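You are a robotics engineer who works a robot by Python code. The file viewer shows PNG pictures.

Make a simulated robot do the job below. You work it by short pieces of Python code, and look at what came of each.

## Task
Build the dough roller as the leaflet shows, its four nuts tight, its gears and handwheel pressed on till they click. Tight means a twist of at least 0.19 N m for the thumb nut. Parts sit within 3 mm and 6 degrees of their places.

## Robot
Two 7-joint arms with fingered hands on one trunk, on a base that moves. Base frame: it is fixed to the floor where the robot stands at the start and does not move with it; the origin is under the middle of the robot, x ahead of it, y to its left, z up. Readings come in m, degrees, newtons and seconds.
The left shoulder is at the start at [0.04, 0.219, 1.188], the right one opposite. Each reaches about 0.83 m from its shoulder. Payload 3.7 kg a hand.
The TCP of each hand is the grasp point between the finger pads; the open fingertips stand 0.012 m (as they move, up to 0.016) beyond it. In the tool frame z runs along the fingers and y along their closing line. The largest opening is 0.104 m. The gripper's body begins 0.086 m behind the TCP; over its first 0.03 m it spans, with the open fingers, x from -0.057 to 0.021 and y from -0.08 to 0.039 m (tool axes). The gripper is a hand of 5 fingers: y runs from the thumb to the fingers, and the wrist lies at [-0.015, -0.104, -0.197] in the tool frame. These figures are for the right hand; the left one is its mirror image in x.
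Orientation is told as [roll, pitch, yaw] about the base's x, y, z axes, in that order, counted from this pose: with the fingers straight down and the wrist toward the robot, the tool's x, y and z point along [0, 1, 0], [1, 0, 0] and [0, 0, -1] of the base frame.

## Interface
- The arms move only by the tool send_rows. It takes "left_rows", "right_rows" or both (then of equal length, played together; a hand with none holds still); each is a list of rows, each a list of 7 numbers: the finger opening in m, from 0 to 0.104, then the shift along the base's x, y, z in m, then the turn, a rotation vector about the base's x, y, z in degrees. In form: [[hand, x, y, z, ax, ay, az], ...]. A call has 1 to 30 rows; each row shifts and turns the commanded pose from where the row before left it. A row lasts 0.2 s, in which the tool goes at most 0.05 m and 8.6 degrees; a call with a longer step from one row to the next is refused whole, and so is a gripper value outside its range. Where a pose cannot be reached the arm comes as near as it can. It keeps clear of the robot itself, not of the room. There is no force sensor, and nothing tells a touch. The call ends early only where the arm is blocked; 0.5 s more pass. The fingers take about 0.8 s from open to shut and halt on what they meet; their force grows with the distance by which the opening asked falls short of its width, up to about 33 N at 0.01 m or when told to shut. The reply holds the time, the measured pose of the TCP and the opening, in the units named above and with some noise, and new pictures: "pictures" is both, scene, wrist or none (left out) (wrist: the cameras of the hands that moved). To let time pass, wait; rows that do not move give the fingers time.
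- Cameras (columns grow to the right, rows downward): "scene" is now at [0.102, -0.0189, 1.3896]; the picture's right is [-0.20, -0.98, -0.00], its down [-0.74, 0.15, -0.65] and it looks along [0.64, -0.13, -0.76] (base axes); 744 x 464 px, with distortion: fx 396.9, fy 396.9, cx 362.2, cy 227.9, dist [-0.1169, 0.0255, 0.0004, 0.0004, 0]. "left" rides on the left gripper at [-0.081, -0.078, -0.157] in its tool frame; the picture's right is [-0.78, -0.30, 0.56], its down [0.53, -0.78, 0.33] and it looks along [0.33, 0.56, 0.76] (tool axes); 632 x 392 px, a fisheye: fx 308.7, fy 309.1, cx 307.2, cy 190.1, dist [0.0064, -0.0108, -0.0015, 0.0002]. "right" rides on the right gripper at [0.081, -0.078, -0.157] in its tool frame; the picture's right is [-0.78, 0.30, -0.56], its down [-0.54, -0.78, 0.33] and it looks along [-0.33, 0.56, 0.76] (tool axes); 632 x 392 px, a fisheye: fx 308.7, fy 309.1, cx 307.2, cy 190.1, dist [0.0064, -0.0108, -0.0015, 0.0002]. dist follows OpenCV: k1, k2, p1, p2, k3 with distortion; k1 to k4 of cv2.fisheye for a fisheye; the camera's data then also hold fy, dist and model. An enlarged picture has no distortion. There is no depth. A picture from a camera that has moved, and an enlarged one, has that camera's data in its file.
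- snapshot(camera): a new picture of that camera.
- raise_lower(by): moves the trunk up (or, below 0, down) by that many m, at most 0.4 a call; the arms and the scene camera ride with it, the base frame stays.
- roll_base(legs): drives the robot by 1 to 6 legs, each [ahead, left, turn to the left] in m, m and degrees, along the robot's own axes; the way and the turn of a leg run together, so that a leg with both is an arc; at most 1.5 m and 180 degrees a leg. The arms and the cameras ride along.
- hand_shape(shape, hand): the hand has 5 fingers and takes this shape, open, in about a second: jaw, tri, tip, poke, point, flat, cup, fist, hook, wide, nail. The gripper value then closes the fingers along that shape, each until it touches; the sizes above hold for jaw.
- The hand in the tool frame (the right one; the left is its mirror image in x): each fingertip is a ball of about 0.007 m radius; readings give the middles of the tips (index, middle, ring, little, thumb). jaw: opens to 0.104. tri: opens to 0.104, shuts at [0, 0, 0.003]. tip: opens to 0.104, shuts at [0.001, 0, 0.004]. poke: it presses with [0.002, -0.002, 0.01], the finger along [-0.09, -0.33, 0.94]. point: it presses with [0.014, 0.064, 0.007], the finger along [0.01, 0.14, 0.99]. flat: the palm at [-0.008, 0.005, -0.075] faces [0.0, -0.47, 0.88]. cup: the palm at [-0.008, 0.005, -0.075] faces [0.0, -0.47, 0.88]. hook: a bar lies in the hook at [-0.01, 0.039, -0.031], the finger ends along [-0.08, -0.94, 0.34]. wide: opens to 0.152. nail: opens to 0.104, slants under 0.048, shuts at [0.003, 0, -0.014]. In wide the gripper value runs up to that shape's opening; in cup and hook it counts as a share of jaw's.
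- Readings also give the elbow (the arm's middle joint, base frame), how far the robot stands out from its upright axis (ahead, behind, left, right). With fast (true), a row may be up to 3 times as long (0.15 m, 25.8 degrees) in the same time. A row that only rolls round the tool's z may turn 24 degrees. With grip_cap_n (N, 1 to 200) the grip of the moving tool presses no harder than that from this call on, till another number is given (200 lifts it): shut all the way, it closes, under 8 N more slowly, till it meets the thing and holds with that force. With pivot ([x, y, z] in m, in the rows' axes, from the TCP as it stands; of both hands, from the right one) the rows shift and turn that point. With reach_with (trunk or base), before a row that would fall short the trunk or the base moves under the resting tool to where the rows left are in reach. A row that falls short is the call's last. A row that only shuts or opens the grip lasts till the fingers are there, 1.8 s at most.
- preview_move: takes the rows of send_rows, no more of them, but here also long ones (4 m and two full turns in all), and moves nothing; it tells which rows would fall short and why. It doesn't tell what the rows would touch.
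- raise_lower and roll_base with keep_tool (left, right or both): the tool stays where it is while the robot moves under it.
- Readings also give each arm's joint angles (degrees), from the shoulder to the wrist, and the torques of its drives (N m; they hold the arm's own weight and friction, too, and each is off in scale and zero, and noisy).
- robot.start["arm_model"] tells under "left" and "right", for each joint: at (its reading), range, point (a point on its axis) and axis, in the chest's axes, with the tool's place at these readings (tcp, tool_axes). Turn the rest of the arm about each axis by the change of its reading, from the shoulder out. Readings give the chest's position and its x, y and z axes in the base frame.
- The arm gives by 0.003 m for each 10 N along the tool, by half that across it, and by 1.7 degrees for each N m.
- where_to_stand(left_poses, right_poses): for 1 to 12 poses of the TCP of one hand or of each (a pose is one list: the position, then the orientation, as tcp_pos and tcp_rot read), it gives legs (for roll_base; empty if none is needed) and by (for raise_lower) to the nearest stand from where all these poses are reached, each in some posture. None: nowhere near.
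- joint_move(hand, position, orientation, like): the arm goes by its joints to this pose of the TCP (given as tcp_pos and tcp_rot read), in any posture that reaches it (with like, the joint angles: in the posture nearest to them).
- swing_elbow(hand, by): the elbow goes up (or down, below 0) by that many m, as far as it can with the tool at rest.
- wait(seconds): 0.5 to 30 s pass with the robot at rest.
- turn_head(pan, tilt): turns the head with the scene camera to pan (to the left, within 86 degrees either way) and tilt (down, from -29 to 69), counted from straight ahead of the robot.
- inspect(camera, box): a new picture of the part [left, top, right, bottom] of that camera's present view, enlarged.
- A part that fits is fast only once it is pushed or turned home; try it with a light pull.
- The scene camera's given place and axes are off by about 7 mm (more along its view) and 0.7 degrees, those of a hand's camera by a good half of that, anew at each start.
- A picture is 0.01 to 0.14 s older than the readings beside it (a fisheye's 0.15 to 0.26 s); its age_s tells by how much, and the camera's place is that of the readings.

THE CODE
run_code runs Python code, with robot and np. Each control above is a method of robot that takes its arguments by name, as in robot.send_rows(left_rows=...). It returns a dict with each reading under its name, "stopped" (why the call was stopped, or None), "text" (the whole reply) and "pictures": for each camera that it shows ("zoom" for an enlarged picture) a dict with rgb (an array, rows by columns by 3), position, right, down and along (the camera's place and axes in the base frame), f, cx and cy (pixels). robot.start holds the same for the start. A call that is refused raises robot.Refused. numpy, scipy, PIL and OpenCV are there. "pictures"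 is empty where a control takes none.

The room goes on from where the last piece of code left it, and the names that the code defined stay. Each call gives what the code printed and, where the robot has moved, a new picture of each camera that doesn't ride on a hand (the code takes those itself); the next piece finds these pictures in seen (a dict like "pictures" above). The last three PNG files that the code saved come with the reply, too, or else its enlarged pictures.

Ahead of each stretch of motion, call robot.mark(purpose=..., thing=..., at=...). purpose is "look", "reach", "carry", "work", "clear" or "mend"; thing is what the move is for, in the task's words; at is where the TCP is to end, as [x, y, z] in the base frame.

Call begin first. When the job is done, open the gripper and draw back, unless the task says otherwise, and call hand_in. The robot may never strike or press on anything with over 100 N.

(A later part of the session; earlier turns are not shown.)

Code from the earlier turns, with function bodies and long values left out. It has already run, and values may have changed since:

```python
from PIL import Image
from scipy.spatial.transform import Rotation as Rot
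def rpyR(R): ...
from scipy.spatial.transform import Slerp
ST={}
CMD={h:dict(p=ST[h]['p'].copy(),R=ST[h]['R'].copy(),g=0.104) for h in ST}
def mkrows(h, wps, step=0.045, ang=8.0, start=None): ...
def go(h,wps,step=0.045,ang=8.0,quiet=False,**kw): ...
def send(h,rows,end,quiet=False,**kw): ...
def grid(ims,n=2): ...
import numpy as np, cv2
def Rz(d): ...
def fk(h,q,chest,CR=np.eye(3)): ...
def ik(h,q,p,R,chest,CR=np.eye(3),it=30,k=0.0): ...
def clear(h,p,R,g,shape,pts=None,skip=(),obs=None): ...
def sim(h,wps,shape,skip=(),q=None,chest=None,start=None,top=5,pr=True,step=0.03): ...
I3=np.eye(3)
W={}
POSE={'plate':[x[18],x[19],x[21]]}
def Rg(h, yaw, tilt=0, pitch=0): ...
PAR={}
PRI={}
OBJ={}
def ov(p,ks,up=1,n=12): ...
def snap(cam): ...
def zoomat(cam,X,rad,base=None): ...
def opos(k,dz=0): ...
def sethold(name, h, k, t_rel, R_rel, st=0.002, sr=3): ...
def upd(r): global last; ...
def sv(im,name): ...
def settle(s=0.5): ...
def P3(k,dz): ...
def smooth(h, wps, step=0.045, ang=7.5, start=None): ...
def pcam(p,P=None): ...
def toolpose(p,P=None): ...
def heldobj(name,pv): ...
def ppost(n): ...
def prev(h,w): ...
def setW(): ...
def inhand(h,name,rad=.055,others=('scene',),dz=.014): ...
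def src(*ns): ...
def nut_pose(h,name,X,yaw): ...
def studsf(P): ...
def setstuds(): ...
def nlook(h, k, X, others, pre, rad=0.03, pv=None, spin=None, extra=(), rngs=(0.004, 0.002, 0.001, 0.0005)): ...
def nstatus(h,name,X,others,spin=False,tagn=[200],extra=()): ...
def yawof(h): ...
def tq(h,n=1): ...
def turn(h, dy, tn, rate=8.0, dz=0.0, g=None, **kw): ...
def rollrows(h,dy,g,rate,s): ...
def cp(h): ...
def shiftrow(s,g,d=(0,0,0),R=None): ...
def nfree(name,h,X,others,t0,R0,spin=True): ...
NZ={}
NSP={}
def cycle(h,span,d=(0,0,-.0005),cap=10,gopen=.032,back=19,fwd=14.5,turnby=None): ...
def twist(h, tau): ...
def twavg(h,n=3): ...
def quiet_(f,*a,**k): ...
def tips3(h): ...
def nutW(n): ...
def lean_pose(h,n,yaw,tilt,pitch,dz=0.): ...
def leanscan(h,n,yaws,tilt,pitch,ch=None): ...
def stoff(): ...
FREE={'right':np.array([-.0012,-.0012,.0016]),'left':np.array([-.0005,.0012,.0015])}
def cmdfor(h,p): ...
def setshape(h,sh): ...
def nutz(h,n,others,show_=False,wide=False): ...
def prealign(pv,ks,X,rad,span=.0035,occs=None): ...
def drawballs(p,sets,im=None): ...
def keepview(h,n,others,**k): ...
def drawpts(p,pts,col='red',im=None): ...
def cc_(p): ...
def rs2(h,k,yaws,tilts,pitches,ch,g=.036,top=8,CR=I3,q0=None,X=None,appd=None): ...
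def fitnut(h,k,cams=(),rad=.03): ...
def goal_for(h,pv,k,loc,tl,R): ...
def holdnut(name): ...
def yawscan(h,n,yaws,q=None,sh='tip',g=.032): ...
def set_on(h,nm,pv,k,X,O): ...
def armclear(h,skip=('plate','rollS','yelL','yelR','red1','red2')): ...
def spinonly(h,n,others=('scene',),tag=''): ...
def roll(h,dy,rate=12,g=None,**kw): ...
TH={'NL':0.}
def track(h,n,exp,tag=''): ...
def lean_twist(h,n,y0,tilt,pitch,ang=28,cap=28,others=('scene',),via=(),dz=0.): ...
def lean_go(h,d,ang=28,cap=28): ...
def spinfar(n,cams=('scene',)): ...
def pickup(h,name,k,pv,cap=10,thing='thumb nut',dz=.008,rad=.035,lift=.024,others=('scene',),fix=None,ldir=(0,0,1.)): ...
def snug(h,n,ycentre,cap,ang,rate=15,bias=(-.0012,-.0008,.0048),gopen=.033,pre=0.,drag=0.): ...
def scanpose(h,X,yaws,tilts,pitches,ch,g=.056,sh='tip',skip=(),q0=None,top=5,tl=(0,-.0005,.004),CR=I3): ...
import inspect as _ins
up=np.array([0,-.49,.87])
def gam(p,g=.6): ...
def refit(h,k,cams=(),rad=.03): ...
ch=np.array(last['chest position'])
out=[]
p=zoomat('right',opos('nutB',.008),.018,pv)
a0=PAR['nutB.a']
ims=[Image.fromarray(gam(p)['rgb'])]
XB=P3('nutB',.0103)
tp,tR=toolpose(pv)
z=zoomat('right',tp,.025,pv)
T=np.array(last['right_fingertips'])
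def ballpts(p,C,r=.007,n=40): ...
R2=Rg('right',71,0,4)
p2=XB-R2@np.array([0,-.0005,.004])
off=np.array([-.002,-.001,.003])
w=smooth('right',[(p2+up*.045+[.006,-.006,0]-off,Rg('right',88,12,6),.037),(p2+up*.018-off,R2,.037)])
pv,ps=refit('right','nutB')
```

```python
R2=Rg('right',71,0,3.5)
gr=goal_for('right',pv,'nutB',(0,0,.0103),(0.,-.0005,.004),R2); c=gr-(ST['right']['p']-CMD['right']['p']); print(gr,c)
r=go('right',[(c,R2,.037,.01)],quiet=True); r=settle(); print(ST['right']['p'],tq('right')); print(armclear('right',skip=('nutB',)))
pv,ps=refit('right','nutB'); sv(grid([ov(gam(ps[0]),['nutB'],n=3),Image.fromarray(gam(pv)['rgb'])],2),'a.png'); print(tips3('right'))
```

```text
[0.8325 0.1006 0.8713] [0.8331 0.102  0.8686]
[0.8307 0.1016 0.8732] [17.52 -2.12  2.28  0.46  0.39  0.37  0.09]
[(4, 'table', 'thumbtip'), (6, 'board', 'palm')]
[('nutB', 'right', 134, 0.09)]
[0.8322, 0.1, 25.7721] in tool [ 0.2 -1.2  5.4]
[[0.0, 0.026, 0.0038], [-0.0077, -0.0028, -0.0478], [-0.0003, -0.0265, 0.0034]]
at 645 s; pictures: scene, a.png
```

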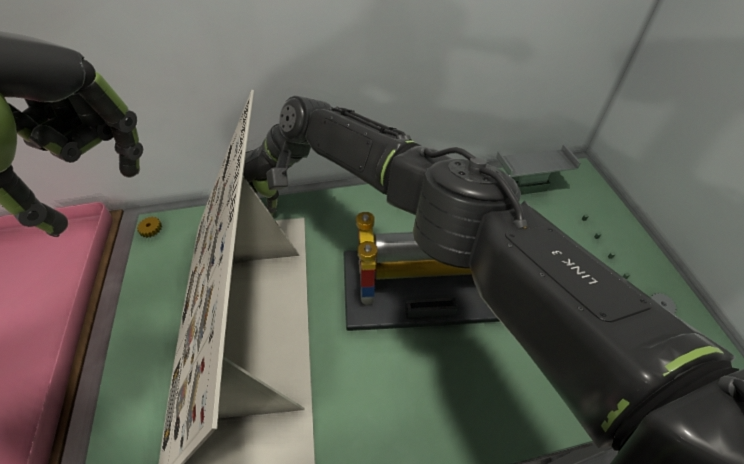

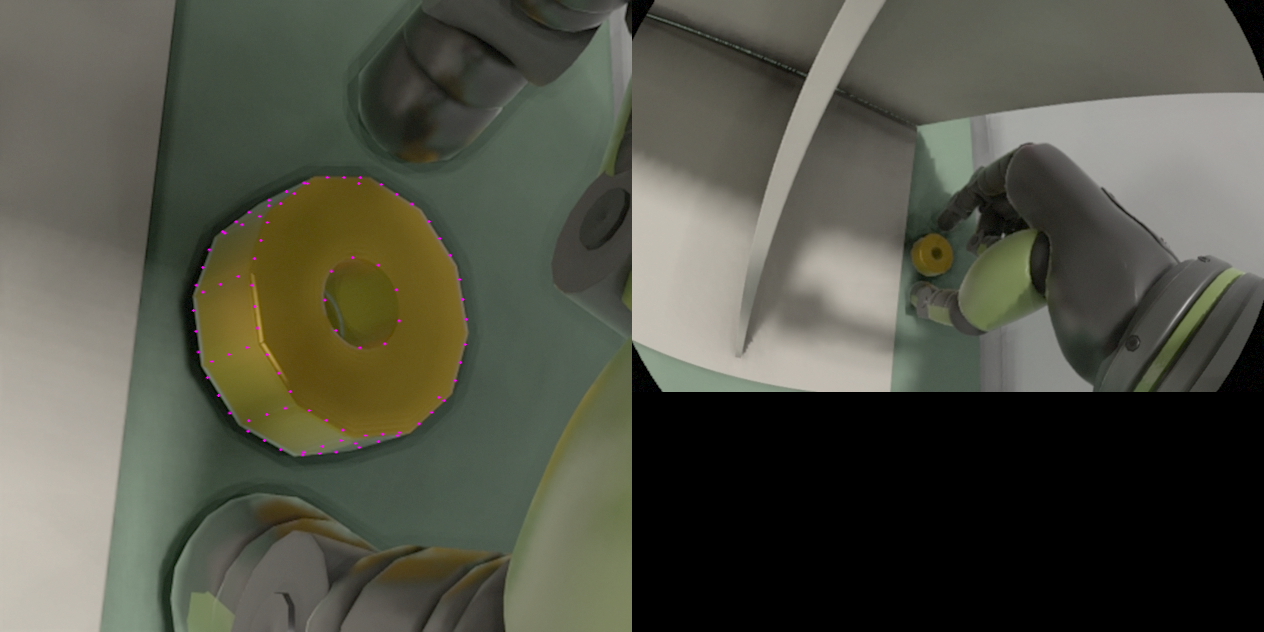

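```python
tp,tR=toolpose(pv); _,t,Ro=OBJ['nutB'][0](PAR); rl=(tR.T@(t-tp),tR.T@Ro)
s=cp('right'); rows=shiftrow(s,0.,np.array([0,0,.0008]))+shiftrow(s,0.); r=send('right',rows,s,quiet=True,grip_cap_n=10); print(tips3('right'),ST['right']['g'])
if ST['right']['g']>.018:
    robot.mark(purpose='carry',thing='thumb nut',at=(ST['right']['p']+up*.03).round(4).tolist())
    go('right',[(CMD['right']['p']+[0,-.002,.007],None,None,.003),(CMD['right']['p']+up*.035+[0.002,0,0],None,None,.012)],quiet=True); r=settle(); print(tips3('right'))
    sethold('nB_1','right','nutB',*rl,.002,4); PRI['nB_1.r2']=(0,.1); print(rl[0]*1000); res=inhand('right','nB_1',rad=.03,dz=.008,others=())
pv=snap('right'); k=heldobj('nB_1',pv); z=zoomat('right',opos(k,.008),.028,pv); sv(ov(gam(z),[k],n=3),'a.png')
```

```text
[[0.001, 0.0136, 0.0038], [-0.0087, -0.0028, -0.0536], [0.0, -0.0193, 0.0026]] 0.0184
[[0.0005, 0.0156, 0.0041], [-0.0093, -0.0015, -0.0577], [0.0002, -0.0186, 0.0031]]
[ 0.2943 -1.7961 15.9016]
[('nB_1@648.9', 'right', 298, 0.15)]
in hand [ 0.9353 -2.5241 15.7893] [ 0.1149  0.1687 -2.2314] gap 0.0178
at 649 s; pictures: scene, a.png
```

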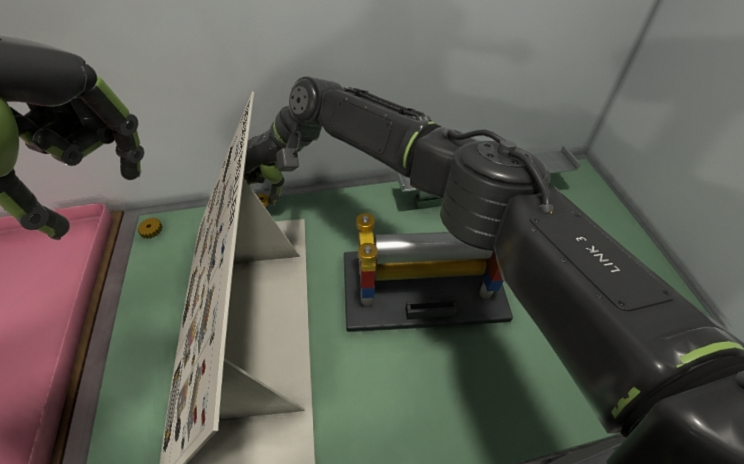

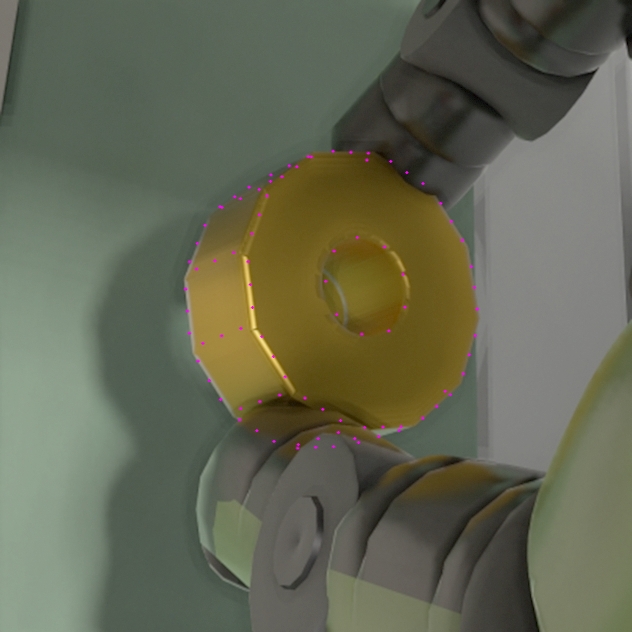

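```python
POSE.pop('nutB',None); W.pop('nutB',None)
X=ppost('FR'); pg,Rgoal=nut_pose('right','nB_1',X+[0,0,.007],130); pg=pg-FREE['right']; print(X,pg,rpyR(Rgoal))
p0=CMD['right']['p']; R0_=CMD['right']['R']
w=smooth('right',[(p0+up*.06+[.002,-.004,0],R0_,None),(np.array([.80,-.05,1.03]),Rg('right',85,0,3.5),None),(np.array([.69,-.21,1.06]),Rg('right',115,0,3.5),None),(pg+[0.002,0.002,.02],Rgoal,None)])+[(pg,Rgoal,None,.012)]
q,end,o,e=sim('right',w,'tip',skip=(),top=8); t=prev('right',w); print(len(w),t)
if t.startswith('every') and o[0][0]>=4:
    robot.mark(purpose='carry',thing='thumb nut',at=pg.round(4).tolist())
    r=go('right',w); r=settle(); O=('scene','left')
    nm,pv,k,ps,off,tl,slip=nstatus('right','nB_1',X,O,spin=True); sv(grid([ov(p,p['ks'],n=4) for p in ps],3),'a.png')
```

```text
[ 0.6388 -0.2538  1.0013] [ 0.6396 -0.2508  1.0226] [ -0.4857  -3.2918 130.014 ]
right n 23 ikerr 0.000 q [  83.   53.  -75.   79.  125. -105.  -96.] elbow [ 0.45 -0.44  1.17] [(10, 'plate', 'thumbtip', 22), (13, 'backwall', 'little', 1), (13, 'board', 'palm', 0), (30, 'yelR', 'thumbtip', 22), (32, 'rollS', 'indextip', 22), (34, 'nut@NR', 'indextip', 22), (41, 'red2', 'thumbtip', 22), (45, 'gusset', 'camera', 0)]
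12 every row is in reach
left [0.5403 0.1513 1.2097] [  0.1  -0.1 -40.1] gap 0.0492 err [ 0.3  1.3 -0.3]
right [ 0.6381 -0.2524  1.0249] [ -0.6  -3.2 130.4] gap 0.0178 err [-1.5 -1.6  2.3]
[('nB_21', 'r', 139, 0.1), ('studs', 'r', 8, 0.04), ('p_yel', 'r', 50, 0.12), ('studs', 'r', 28, 0.1), ('plate', 'r', 87, 0.28), ('nB_21', 's', 59, 0.09), ('studs', 's', 10, 0.02), ('p_yel', 's', 61, 0.16), ('studs', 's', 30, 0.04), ('plate', 's', 91, 0.24), ('nB_21', 'l', 61, 0.21), ('studs', 'l', 34, 0.07), ('p_yel', 'l', 65, 0.13), ('studs', 'l', 34, 0.07), ('plate', 'l', 77, 0.32)]
off [-0.65 -1.28  7.21] lean [-0.85 -1.64] spin 87.0 in hand [ 0.7  -2.57 15.82] slip [-0.24 -0.05  0.03] gap 0.0178
at 653 s; pictures: scene, a.png
```

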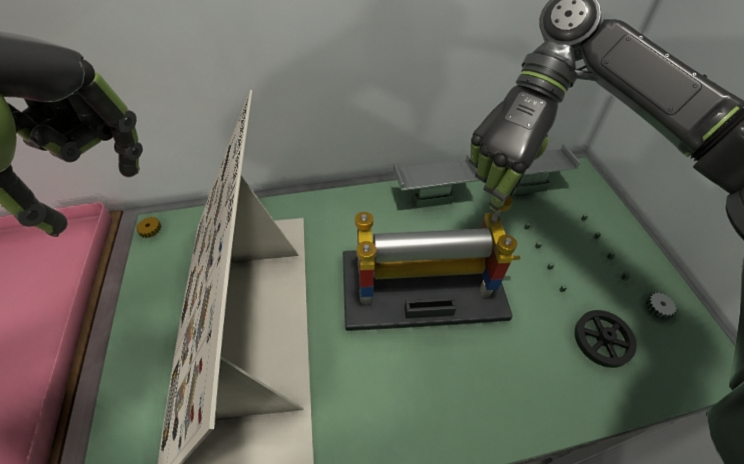

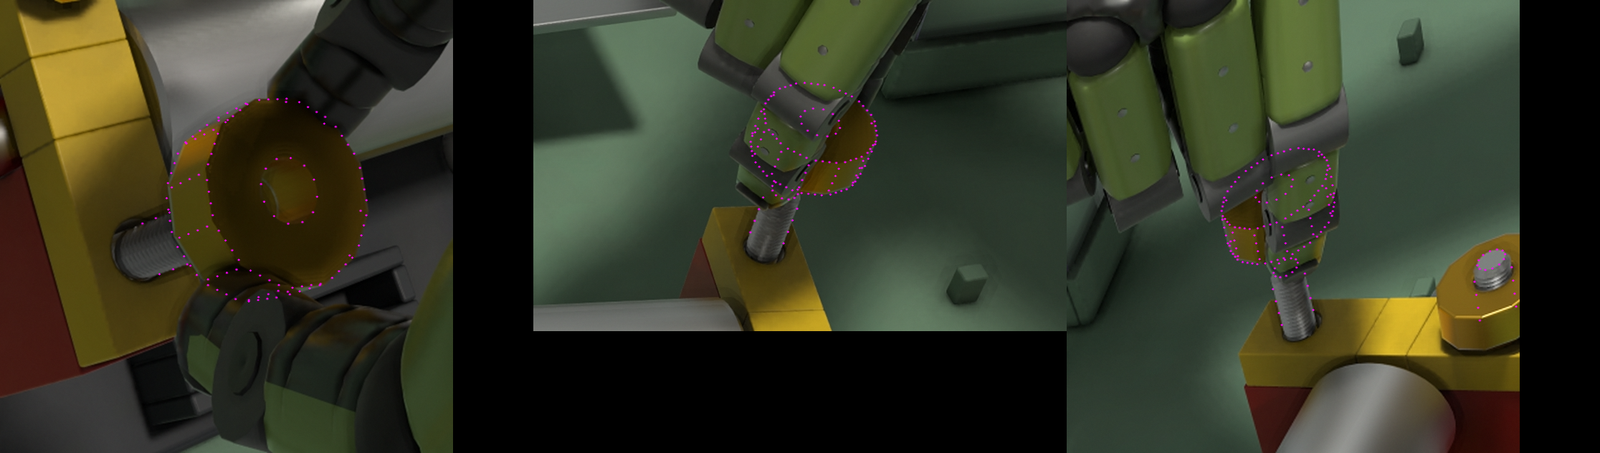

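```python
ok,nm,pv,k,ps,off=set_on('right',nm,pv,k,X,O); print(ok,off,rpyR(CMD['right']['R']),last['right_joint angles']); sv(grid([ov(p,p['ks'],n=4) for p in ps],3),'a.png')
```

```text
off [0.62 0.38 2.29] lean [-0.13 -0.15] spin 86.6 in hand [ 0.71 -2.62 15.64] slip [ 0.01 -0.05 -0.18] gap 0.0178
off [ 0.42 -0.36 -6.56] lean [ 0.05 -0.17] spin 85.9 in hand [ 0.72 -2.57 15.67] slip [0.01 0.05 0.03] gap 0.0178
[13.57  1.48  4.91  0.07  0.83 -0.43  0.17]
off [ -0.61   0.65 -15.64] lean [0.04 0.52] spin 86.7 in hand [ 0.67 -2.73 15.23] slip [-0.05 -0.16 -0.44] gap 0.0177
True [ -0.6066   0.6474 -15.6431] [  1.2179  -2.5812 129.9267] [79.7, 51.9, -73.0, 79.8, 121.6, -105.3, -95.4]
at 658 s; pictures: scene, a.png
```

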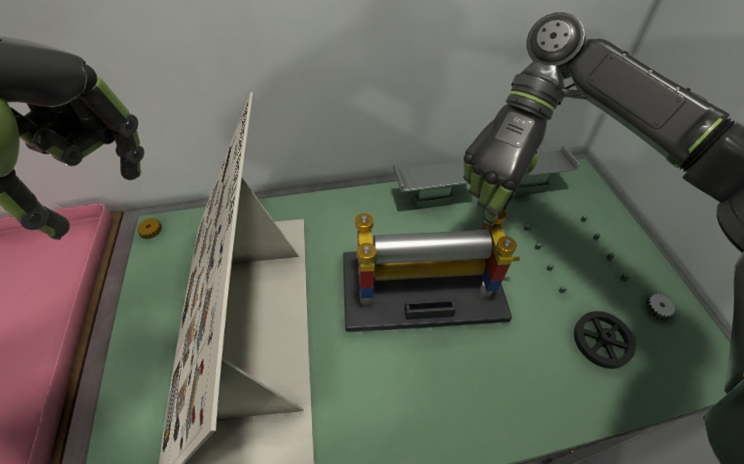

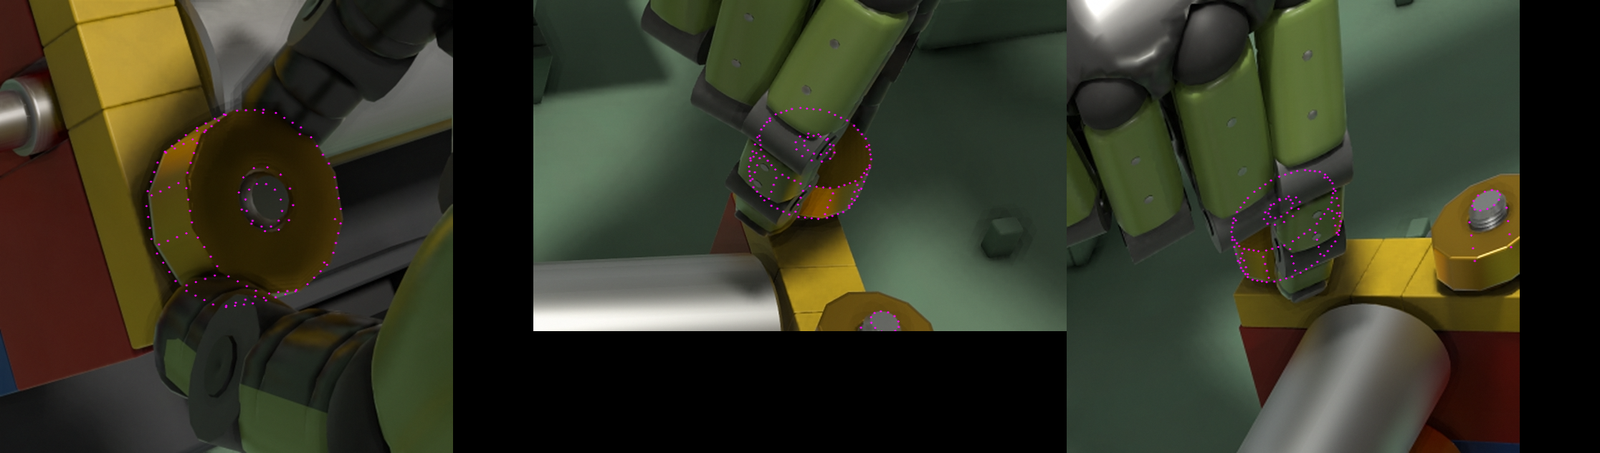

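```python
NZ['FR']=off[2]/1000; NSP['FR']=86.7%30; TH['FR']=0.
yawscan('right','FR',(135,110,80,50,20,-10,-35,-50))
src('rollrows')
```

```text
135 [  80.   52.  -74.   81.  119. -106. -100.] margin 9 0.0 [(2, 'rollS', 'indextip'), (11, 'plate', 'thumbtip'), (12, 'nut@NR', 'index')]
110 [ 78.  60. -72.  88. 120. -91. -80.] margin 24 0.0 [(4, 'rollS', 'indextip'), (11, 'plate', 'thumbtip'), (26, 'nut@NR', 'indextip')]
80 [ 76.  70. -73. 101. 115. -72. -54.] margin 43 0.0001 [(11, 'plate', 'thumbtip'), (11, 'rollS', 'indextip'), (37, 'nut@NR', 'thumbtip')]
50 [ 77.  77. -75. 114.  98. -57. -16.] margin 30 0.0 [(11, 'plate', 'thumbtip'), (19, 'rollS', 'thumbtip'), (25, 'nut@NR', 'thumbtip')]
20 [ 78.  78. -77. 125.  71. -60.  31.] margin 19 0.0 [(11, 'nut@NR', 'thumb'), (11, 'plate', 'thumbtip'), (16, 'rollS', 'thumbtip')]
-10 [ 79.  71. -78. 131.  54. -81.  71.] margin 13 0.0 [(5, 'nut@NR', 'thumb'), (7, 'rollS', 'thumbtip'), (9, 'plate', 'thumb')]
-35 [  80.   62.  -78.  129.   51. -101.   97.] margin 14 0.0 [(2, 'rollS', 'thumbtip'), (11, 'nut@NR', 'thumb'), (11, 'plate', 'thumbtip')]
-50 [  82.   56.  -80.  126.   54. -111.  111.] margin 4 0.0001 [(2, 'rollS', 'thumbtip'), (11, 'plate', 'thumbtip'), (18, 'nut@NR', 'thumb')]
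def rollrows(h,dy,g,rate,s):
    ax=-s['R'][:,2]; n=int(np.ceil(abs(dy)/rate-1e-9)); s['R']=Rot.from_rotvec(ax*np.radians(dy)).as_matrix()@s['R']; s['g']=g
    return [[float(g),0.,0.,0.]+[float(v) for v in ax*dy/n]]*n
at 658 s; pictures: none, as the robot has not moved
```

```python
h='right'; n='FR'; X=ppost(n)
s=CMD[h]; tl0=np.array([.0007,-.0022,.0049]); tl1=np.array([0,-.0005,.0049]); Xc=s['p']+s['R']@tl0+[.0004,-.0004,0]; y0=yawof(h); Rl0=Rz(-y0)@s['R']; Rl1=Rg(h,0)
sl=Slerp([0,1],Rot.from_matrix([Rl0,Rl1])); w=[]
for i in range(1,5):
    u=i/4; R=Rz(y0-8*i)@sl([u])[0].as_matrix(); w.append((Xc-[0,0,.0005*u]-R@(tl0*(1-u)+tl1*u),R,None))
rows,end=mkrows(h,w,.045,8.5); print(len(rows)); rows+=rollrows(h,-24-(y0-32),0.,14.5,end)
robot.mark(purpose='work',thing='thumb nut',at=(X+[0,0,-.006]).round(4).tolist())
r=send(h,rows,end,quiet=True,grip_cap_n=10); r=settle(); print(ST[h]['g'],tq(h),rpyR(ST[h]['R']),(ST[h]['p']-CMD[h]['p'])*1000)
NSP[n]=(NSP[n]-154)%30; d,ps=nutz(h,n,O,show_=True)
```

```text
4
0.0188 [ 9.76 -0.87  5.23 -0.18 -0.45  0.88  0.23] [  0.1  -0.3 -23.8] [-1.4448 -4.207   3.6336]
[('nf64', 'r', 131, 0.12), ('studs', 'r', 17, 0.04), ('p_yel', 'r', 33, 0.13), ('studs', 'r', 36, 0.05), ('plate', 'r', 130, 0.33), ('nf64', 's', 70, 0.12), ('studs', 's', 19, 0.05), ('p_yel', 's', 43, 0.08), ('studs', 's', 25, 0.06), ('plate', 's', 90, 0.21), ('nf64', 'l', 105, 0.19), ('studs', 'l', 35, 0.06), ('p_yel', 'l', 51, 0.13), ('studs', 'l', 36, 0.05), ('plate', 'l', 87, 0.32)]
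NUT z -17.03 xy [-0.01  0.01] spin 26.4 tcp-nut [ 1.91 -0.22 15.2 ] yaw -23.8 tq [ 9.76 -0.87  5.23 -0.18 -0.45  0.88  0.23] tp-read [ 1.3  1.3 -1. ]
at 661 s; pictures: scene, a.png
```

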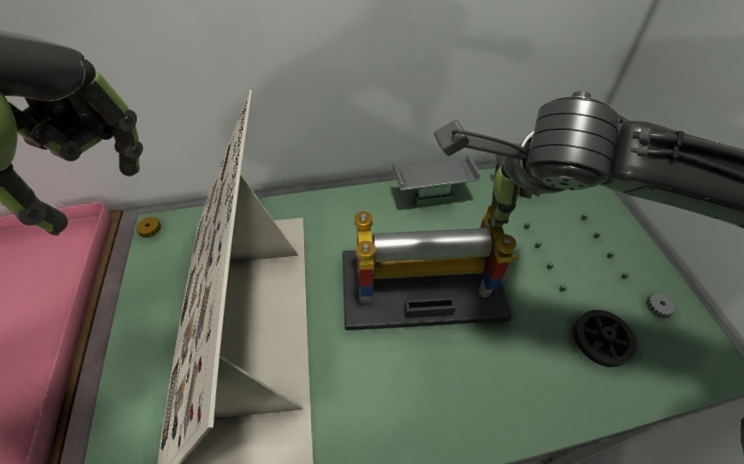

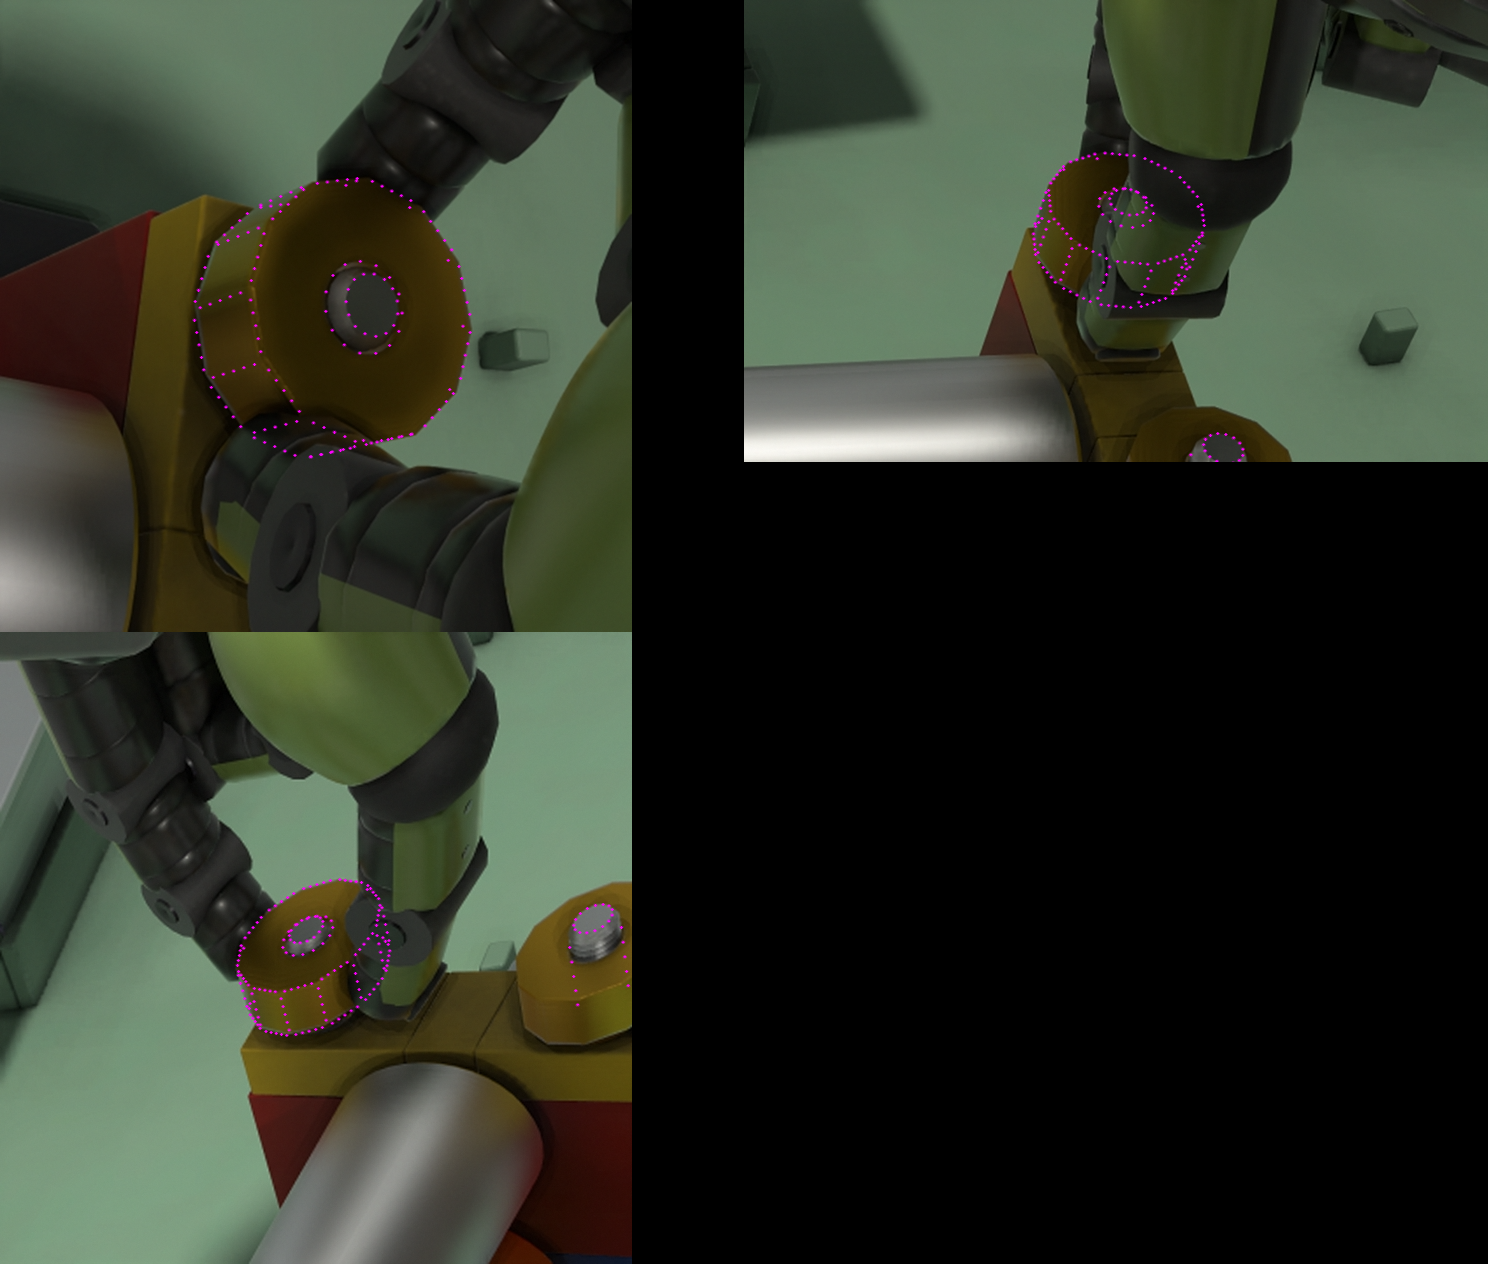

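```python
r=cycle(h,131.4-yawof(h),(-.001,-.0015,-.0003),gopen=.033,turnby=150); ps=spinonly(h,n,('scene','left'))
for i in range(2):
    r=cycle(h,150,(0,0,-.00045),gopen=.033); ps=spinonly(h,n,('scene','left'))
sv(grid([ov(p,p['ks'],n=4) for p in ps],3),'a.png')
```

```text
dt 6.5 err [-1.6 -1.2  2.7] rot [-0.2, 0.0, -18.4] gap 0.0192 [11.57  1.35  5.93 -1.36 -1.19 -0.08  0.13]
 yaw -18.4 spin 25.9 z -17.5 twist 0.107 nut in tool [-1.7 -0.7  4.8] idx [ 0.  16.4  4. ] thumb [  0.7 -18.4   3.6] [(145, 0.12), (79, 0.12), (116, 0.25)]
dt 6.4 err [-1.8 -1.6  1.4] rot [0.3, 0.0, -18.4] gap 0.0193 [10.95  1.65  6.28 -1.05 -1.26 -0.34  0.1 ]
 yaw -18.4 spin 2.0 z -18.03 twist 0.12 nut in tool [-1.  -0.5  4.3] idx [ 0.  16.4  4. ] thumb [  0.4 -18.6   2.4] [(139, 0.12), (81, 0.12), (117, 0.22)]
dt 6.5 err [-1.5 -1.6  3.2] rot [0.1, -0.1, -18.7] gap 0.0181 [10.75  1.6   5.14 -1.25 -0.93 -0.62  0.08]
 yaw -18.7 spin 25.7 z -18.57 twist 0.163 nut in tool [-2.  -1.5  4.5] idx [-0.2 14.4  4. ] thumb [  0.2 -18.9   2.5] [(142, 0.12), (78, 0.11), (115, 0.18)]
at 680 s; pictures: scene, a.png
```

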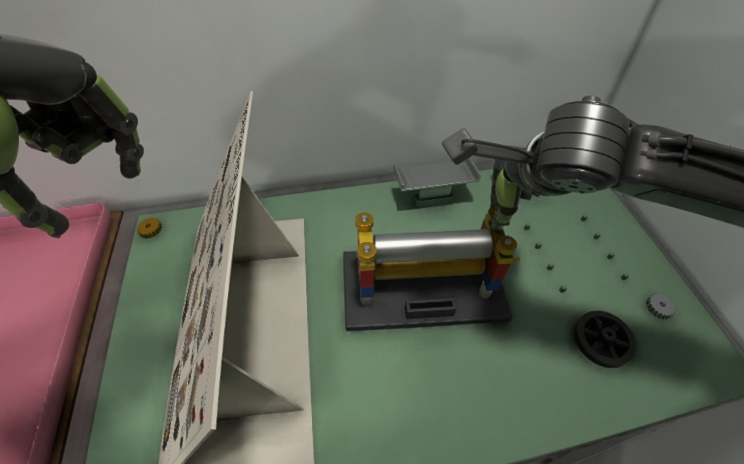

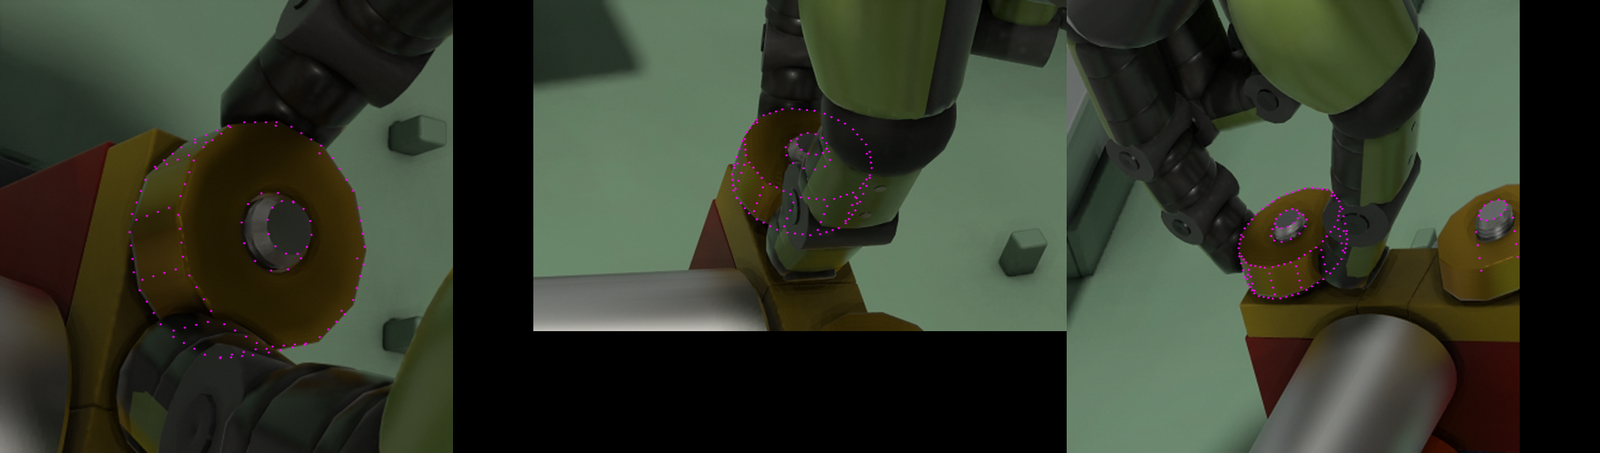

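```python
for i,d in enumerate(((-.0003,-.0006,-.0003),(0,0,-.0003),(0,0,-.0003))):
    r=cycle(h,150,d,gopen=.033); ps=spinonly(h,n,('scene','left'))
sv(grid([ov(p,p['ks'],n=4) for p in ps],3),'a.png')
```

```text
dt 6.7 err [-2.9 -0.5  3. ] rot [0.0, -0.4, -18.5] gap 0.021 [10.25  1.26  5.61 -1.58 -1.35 -0.68  0.07]
 yaw -18.5 spin 25.0 z -19.09 twist 0.141 nut in tool [-1.3 -0.1  4.9] idx [-0.4 17.5  4.2] thumb [  0.1 -18.7   3.2] [(146, 0.11), (77, 0.13), (118, 0.19)]
dt 6.7 err [-0.  -1.1  2.8] rot [0.1, 0.0, -18.7] gap 0.02 [10.69  1.71  5.48 -2.12 -1.38 -0.56  0.08]
 yaw -18.7 spin 25.2 z -19.56 twist 0.13 nut in tool [-1.3 -0.5  4.8] idx [ 0.3 15.1  4.6] thumb [  0.1 -18.7   3.2] [(132, 0.11), (73, 0.1), (111, 0.19)]
dt 6.7 err [-0.  -1.   2.8] rot [0.0, 0.0, -18.9] gap 0.0214 [10.41  1.17  5.55 -2.14 -1.41 -0.6   0.08]
 yaw -18.9 spin 24.1 z -20.12 twist 0.131 nut in tool [-1.4 -0.6  5.4] idx [ 0.3 15.1  4.6] thumb [  1.1 -17.7   2.2] [(130, 0.13), (74, 0.1), (111, 0.19)]
at 701 s; pictures: scene, a.png
```

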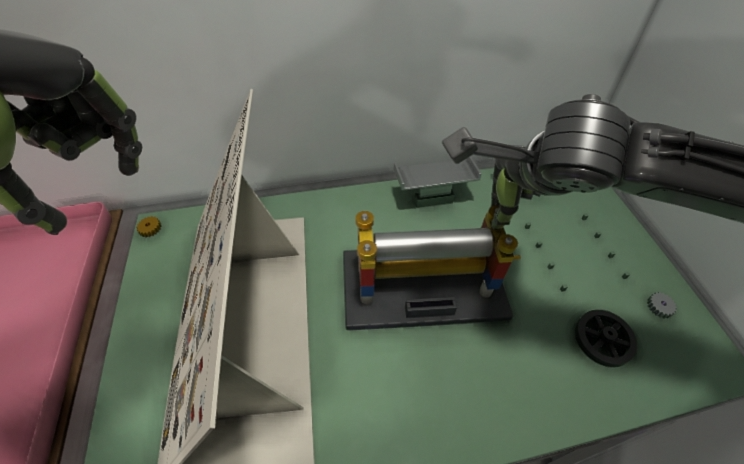

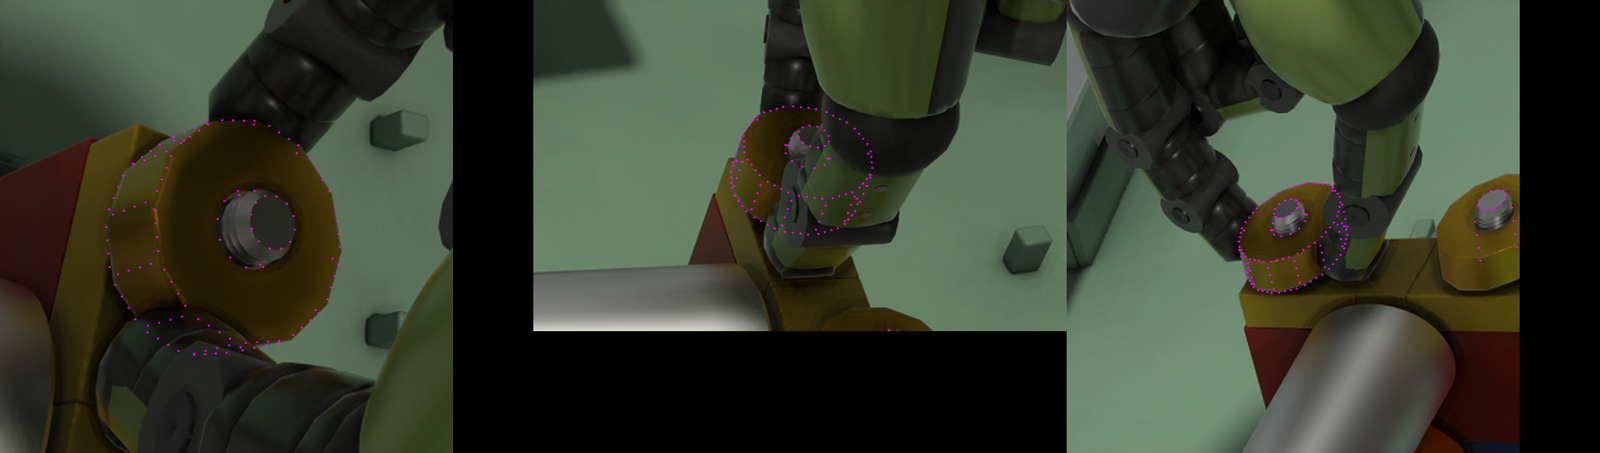

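```python
r=cycle(h,129-yawof(h),(0,0,-.0005),gopen=.033,turnby=105,fwd=12); ps=spinonly(h,n,('scene','left'))
sv(grid([ov(p,p['ks'],n=4) for p in ps],3),'a.png')
```

```text
dt 6.3 err [-1.3 -0.6  2.8] rot [0.1, -0.2, 23.9] gap 0.0223 [10.29  2.17  7.31 -2.42 -0.91  0.43  0.06]
 yaw 23.9 spin 26.6 z -20.59 twist 0.146 nut in tool [-2.4 -0.3  4.8] idx [ 0.1 16.8  4.4] thumb [ -1.5 -18.8   1.5] [(141, 0.13), (140, 0.12), (137, 0.17)]
at 707 s; pictures: scene, a.png
```

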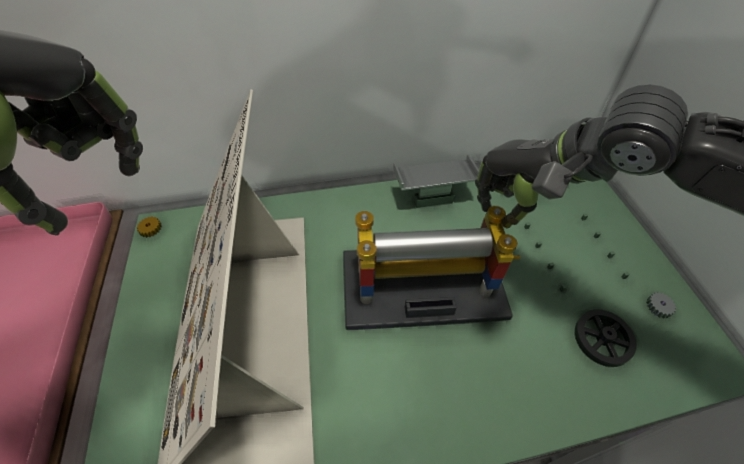

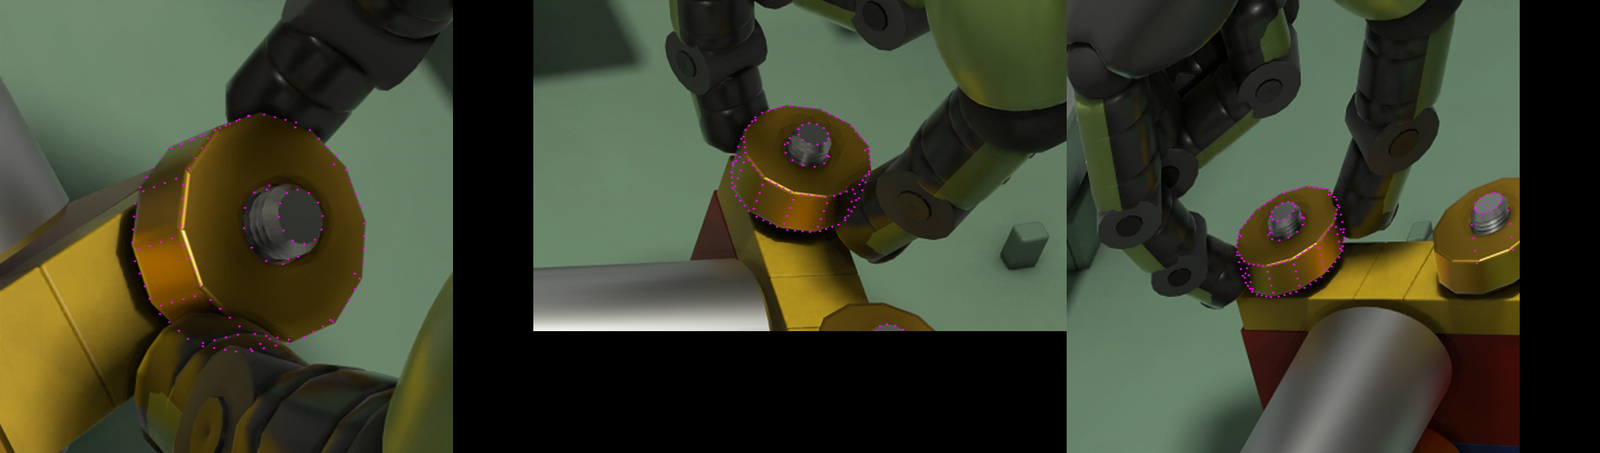

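```python
TH[n]=0.
for i in range(3):
    d,ps=snug(h,n,85,40,30)
    if i>0 and abs(d)<1.5: break
sv(grid([ov(p,p['ks'],n=4) for p in ps],3),'a.png')
```

```text
ready yaw 71.7 spin 21.9 z -20.41 twist 0.111 nut in tool [-1.4  1.2  5.2] idx [ 0.1 23.3  4.6] thumb [ -1.5 -23.7   2.6] [(158, 0.11), (153, 0.11)]
    turned -4.7 total -4.7
TWIST 0.245 before 0.111 after 0.099 [0.002, 0.0153, 0.0035] [-0.0074, -0.0152, 0.0023] [10.26  1.17  7.14 -2.56 -0.91  1.21  0.1 ] [ 9.34  0.12  6.38 -0.83  0.01  0.7   0.12] err [-5.1 -0.4  3.7] 0.15
open yaw 41.7 spin 21.9 z -20.38 twist 0.099 nut in tool [-1.1 -0.7  5.2] idx [ 0.  25.3  3.5] thumb [ -0.5 -25.9   2.9] [(151, 0.1), (157, 0.12)]
    turned 0.0 total -4.6
ready yaw 97.0 spin 16.4 z -20.43 twist 0.088 nut in tool [-1.1 -0.   4.6] idx [-0.3 23.2  4.9] thumb [  0.3 -24.9   2.5] [(153, 0.09), (157, 0.12)]
    turned -5.5 total -10.2
TWIST 0.161 before 0.088 after 0.058 [0.0018, 0.0149, 0.0042] [-0.0098, -0.0162, 0.0014] [12.2   1.18  8.18 -1.78 -0.01  1.58  0.06] [10.46  0.5   6.49 -0.75  0.44  0.54  0.1 ] err [-4.3 -0.2  1.1] 0.08
open yaw 67.1 spin 21.5 z -20.4 twist 0.058 nut in tool [-1.3 -1.1  4.6] idx [-0.2 25.2  3.1] thumb [  0.2 -24.3   2.9] [(155, 0.1), (151, 0.12)]
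    turned -24.9 total -35.0
ready yaw 96.5 spin 19.8 z -20.41 twist 0.143 nut in tool [-0.8 -1.2  4.6] idx [-0.1 24.6  4.1] thumb [  0.4 -23.7   3.5] [(152, 0.1), (151, 0.14)]
    turned -1.7 total -36.7
TWIST 0.217 before 0.143 after 0.077 [0.002, 0.0139, 0.0033] [-0.0103, -0.0162, 0.0027] [12.34  1.39  8.29 -1.93 -0.15  1.73  0.08] [10.29  1.18  6.38 -0.84  0.39  0.52  0.11] err [-4.5 -0.1  0.9] -0.04
open yaw 66.5 spin 20.2 z -20.38 twist 0.077 nut in tool [-1.2 -1.4  5. ] idx [-0.6 25.6  4.3] thumb [  0.1 -25.9   2.7] [(154, 0.1), (150, 0.11)]
    turned 0.4 total -36.3
at 725 s; pictures: scene, a.png
```

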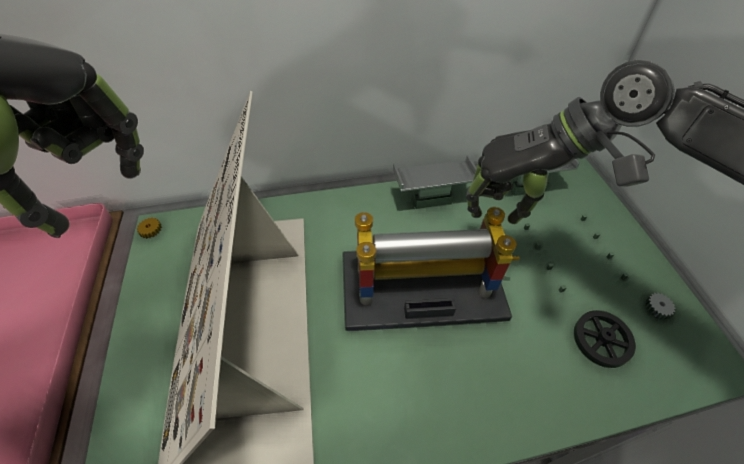

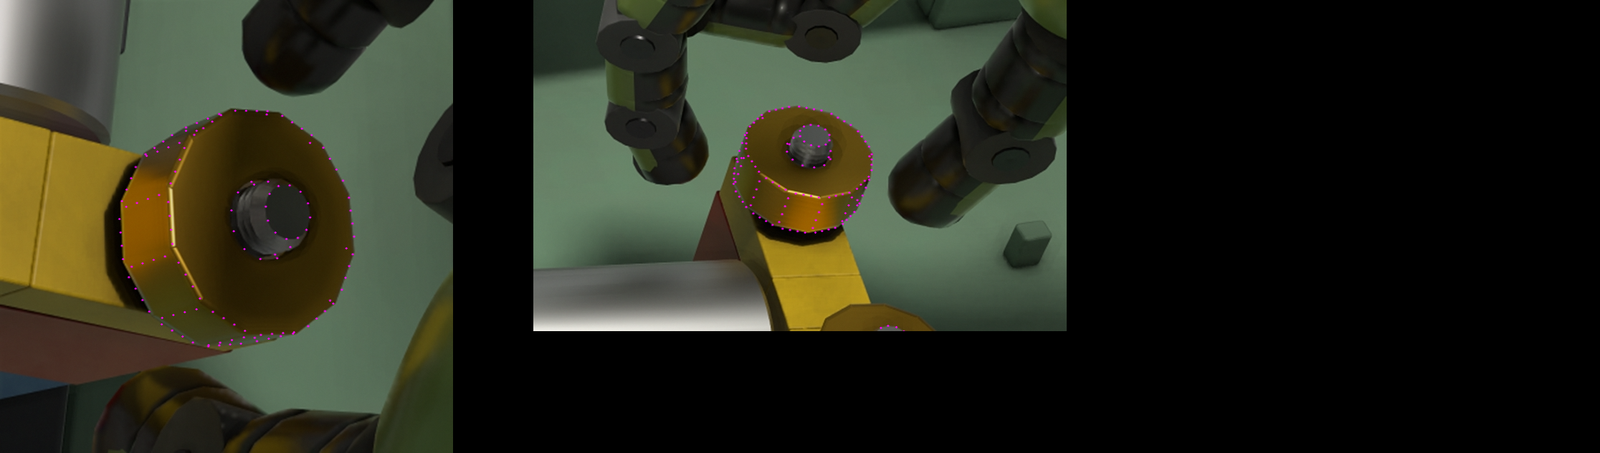

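```python
import linecache
ks=[k for k in linecache.cache.keys() if not k.startswith('/')]
for k_ in ks:
    L=''.join(linecache.cache[k_][2]) if len(linecache.cache[k_])>2 else ''
    if int(k_[4:])<195 and any(w in L for w in('snug(','lean_go(','nut_pose(')):
        lines=[l for l in L.split('\n') if l.strip() and not l.startswith('    ') and not l.startswith('def ')]
        lines+= [l for l in L.split('\n') if l.startswith('    ') and ('snug(' in l)]
        print('##',k_); print('\n'.join(l[:260] for l in lines if any(w in l for w in('snug(','lean_go(','nut_pose(','lean_twist(','roll(','cycle(','rollrows(','turn('))))
```

```text
## code131
sethspheres('right','n1'); X=ppost('NR'); pN,RN=nut_pose('right','n1',X+[0,0,.008],135); c=CMD['right']['p']
## code163
sethspheres('left','n2'); X=ppost('NL'); pN,RN=nut_pose('left','n2',X+[0,0,.007],45); pN=pN-FREE['left']; c=CMD['left']['p']
## code172
d,ps=snug('left','NL',ys,40,30,rate=15)
## code174
d,ps=lean_twist('left','NL',-39.5,35,3,others=('scene','right'))
## code175
z=lean_go('left',d,28,28)
## code179
POSE.pop('nutFL'); W.pop('nutFL'); sethspheres('left','n3'); X=ppost('FL'); pN,RN=nut_pose('left','n3',X+[0,0,.006],35); pN=pN-FREE['left']; c=CMD['left']['p']
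## code180
pN,RN=nut_pose('left','n3',X+[0,0,.006],55); pN=pN-FREE['left']
## code184
    d,ps=snug('left','FL',-60,40,30)
## code185
d,ps=snug('left','FL',-60,40,30,drag=.002,bias=(-.002,-.0008,.0048))
## code186
d,ps=snug('left','FL',-55,40,44,rate=22,bias=(-.002,-.0008,.0048))
at 725 s; pictures: none, as the robot has not moved
```

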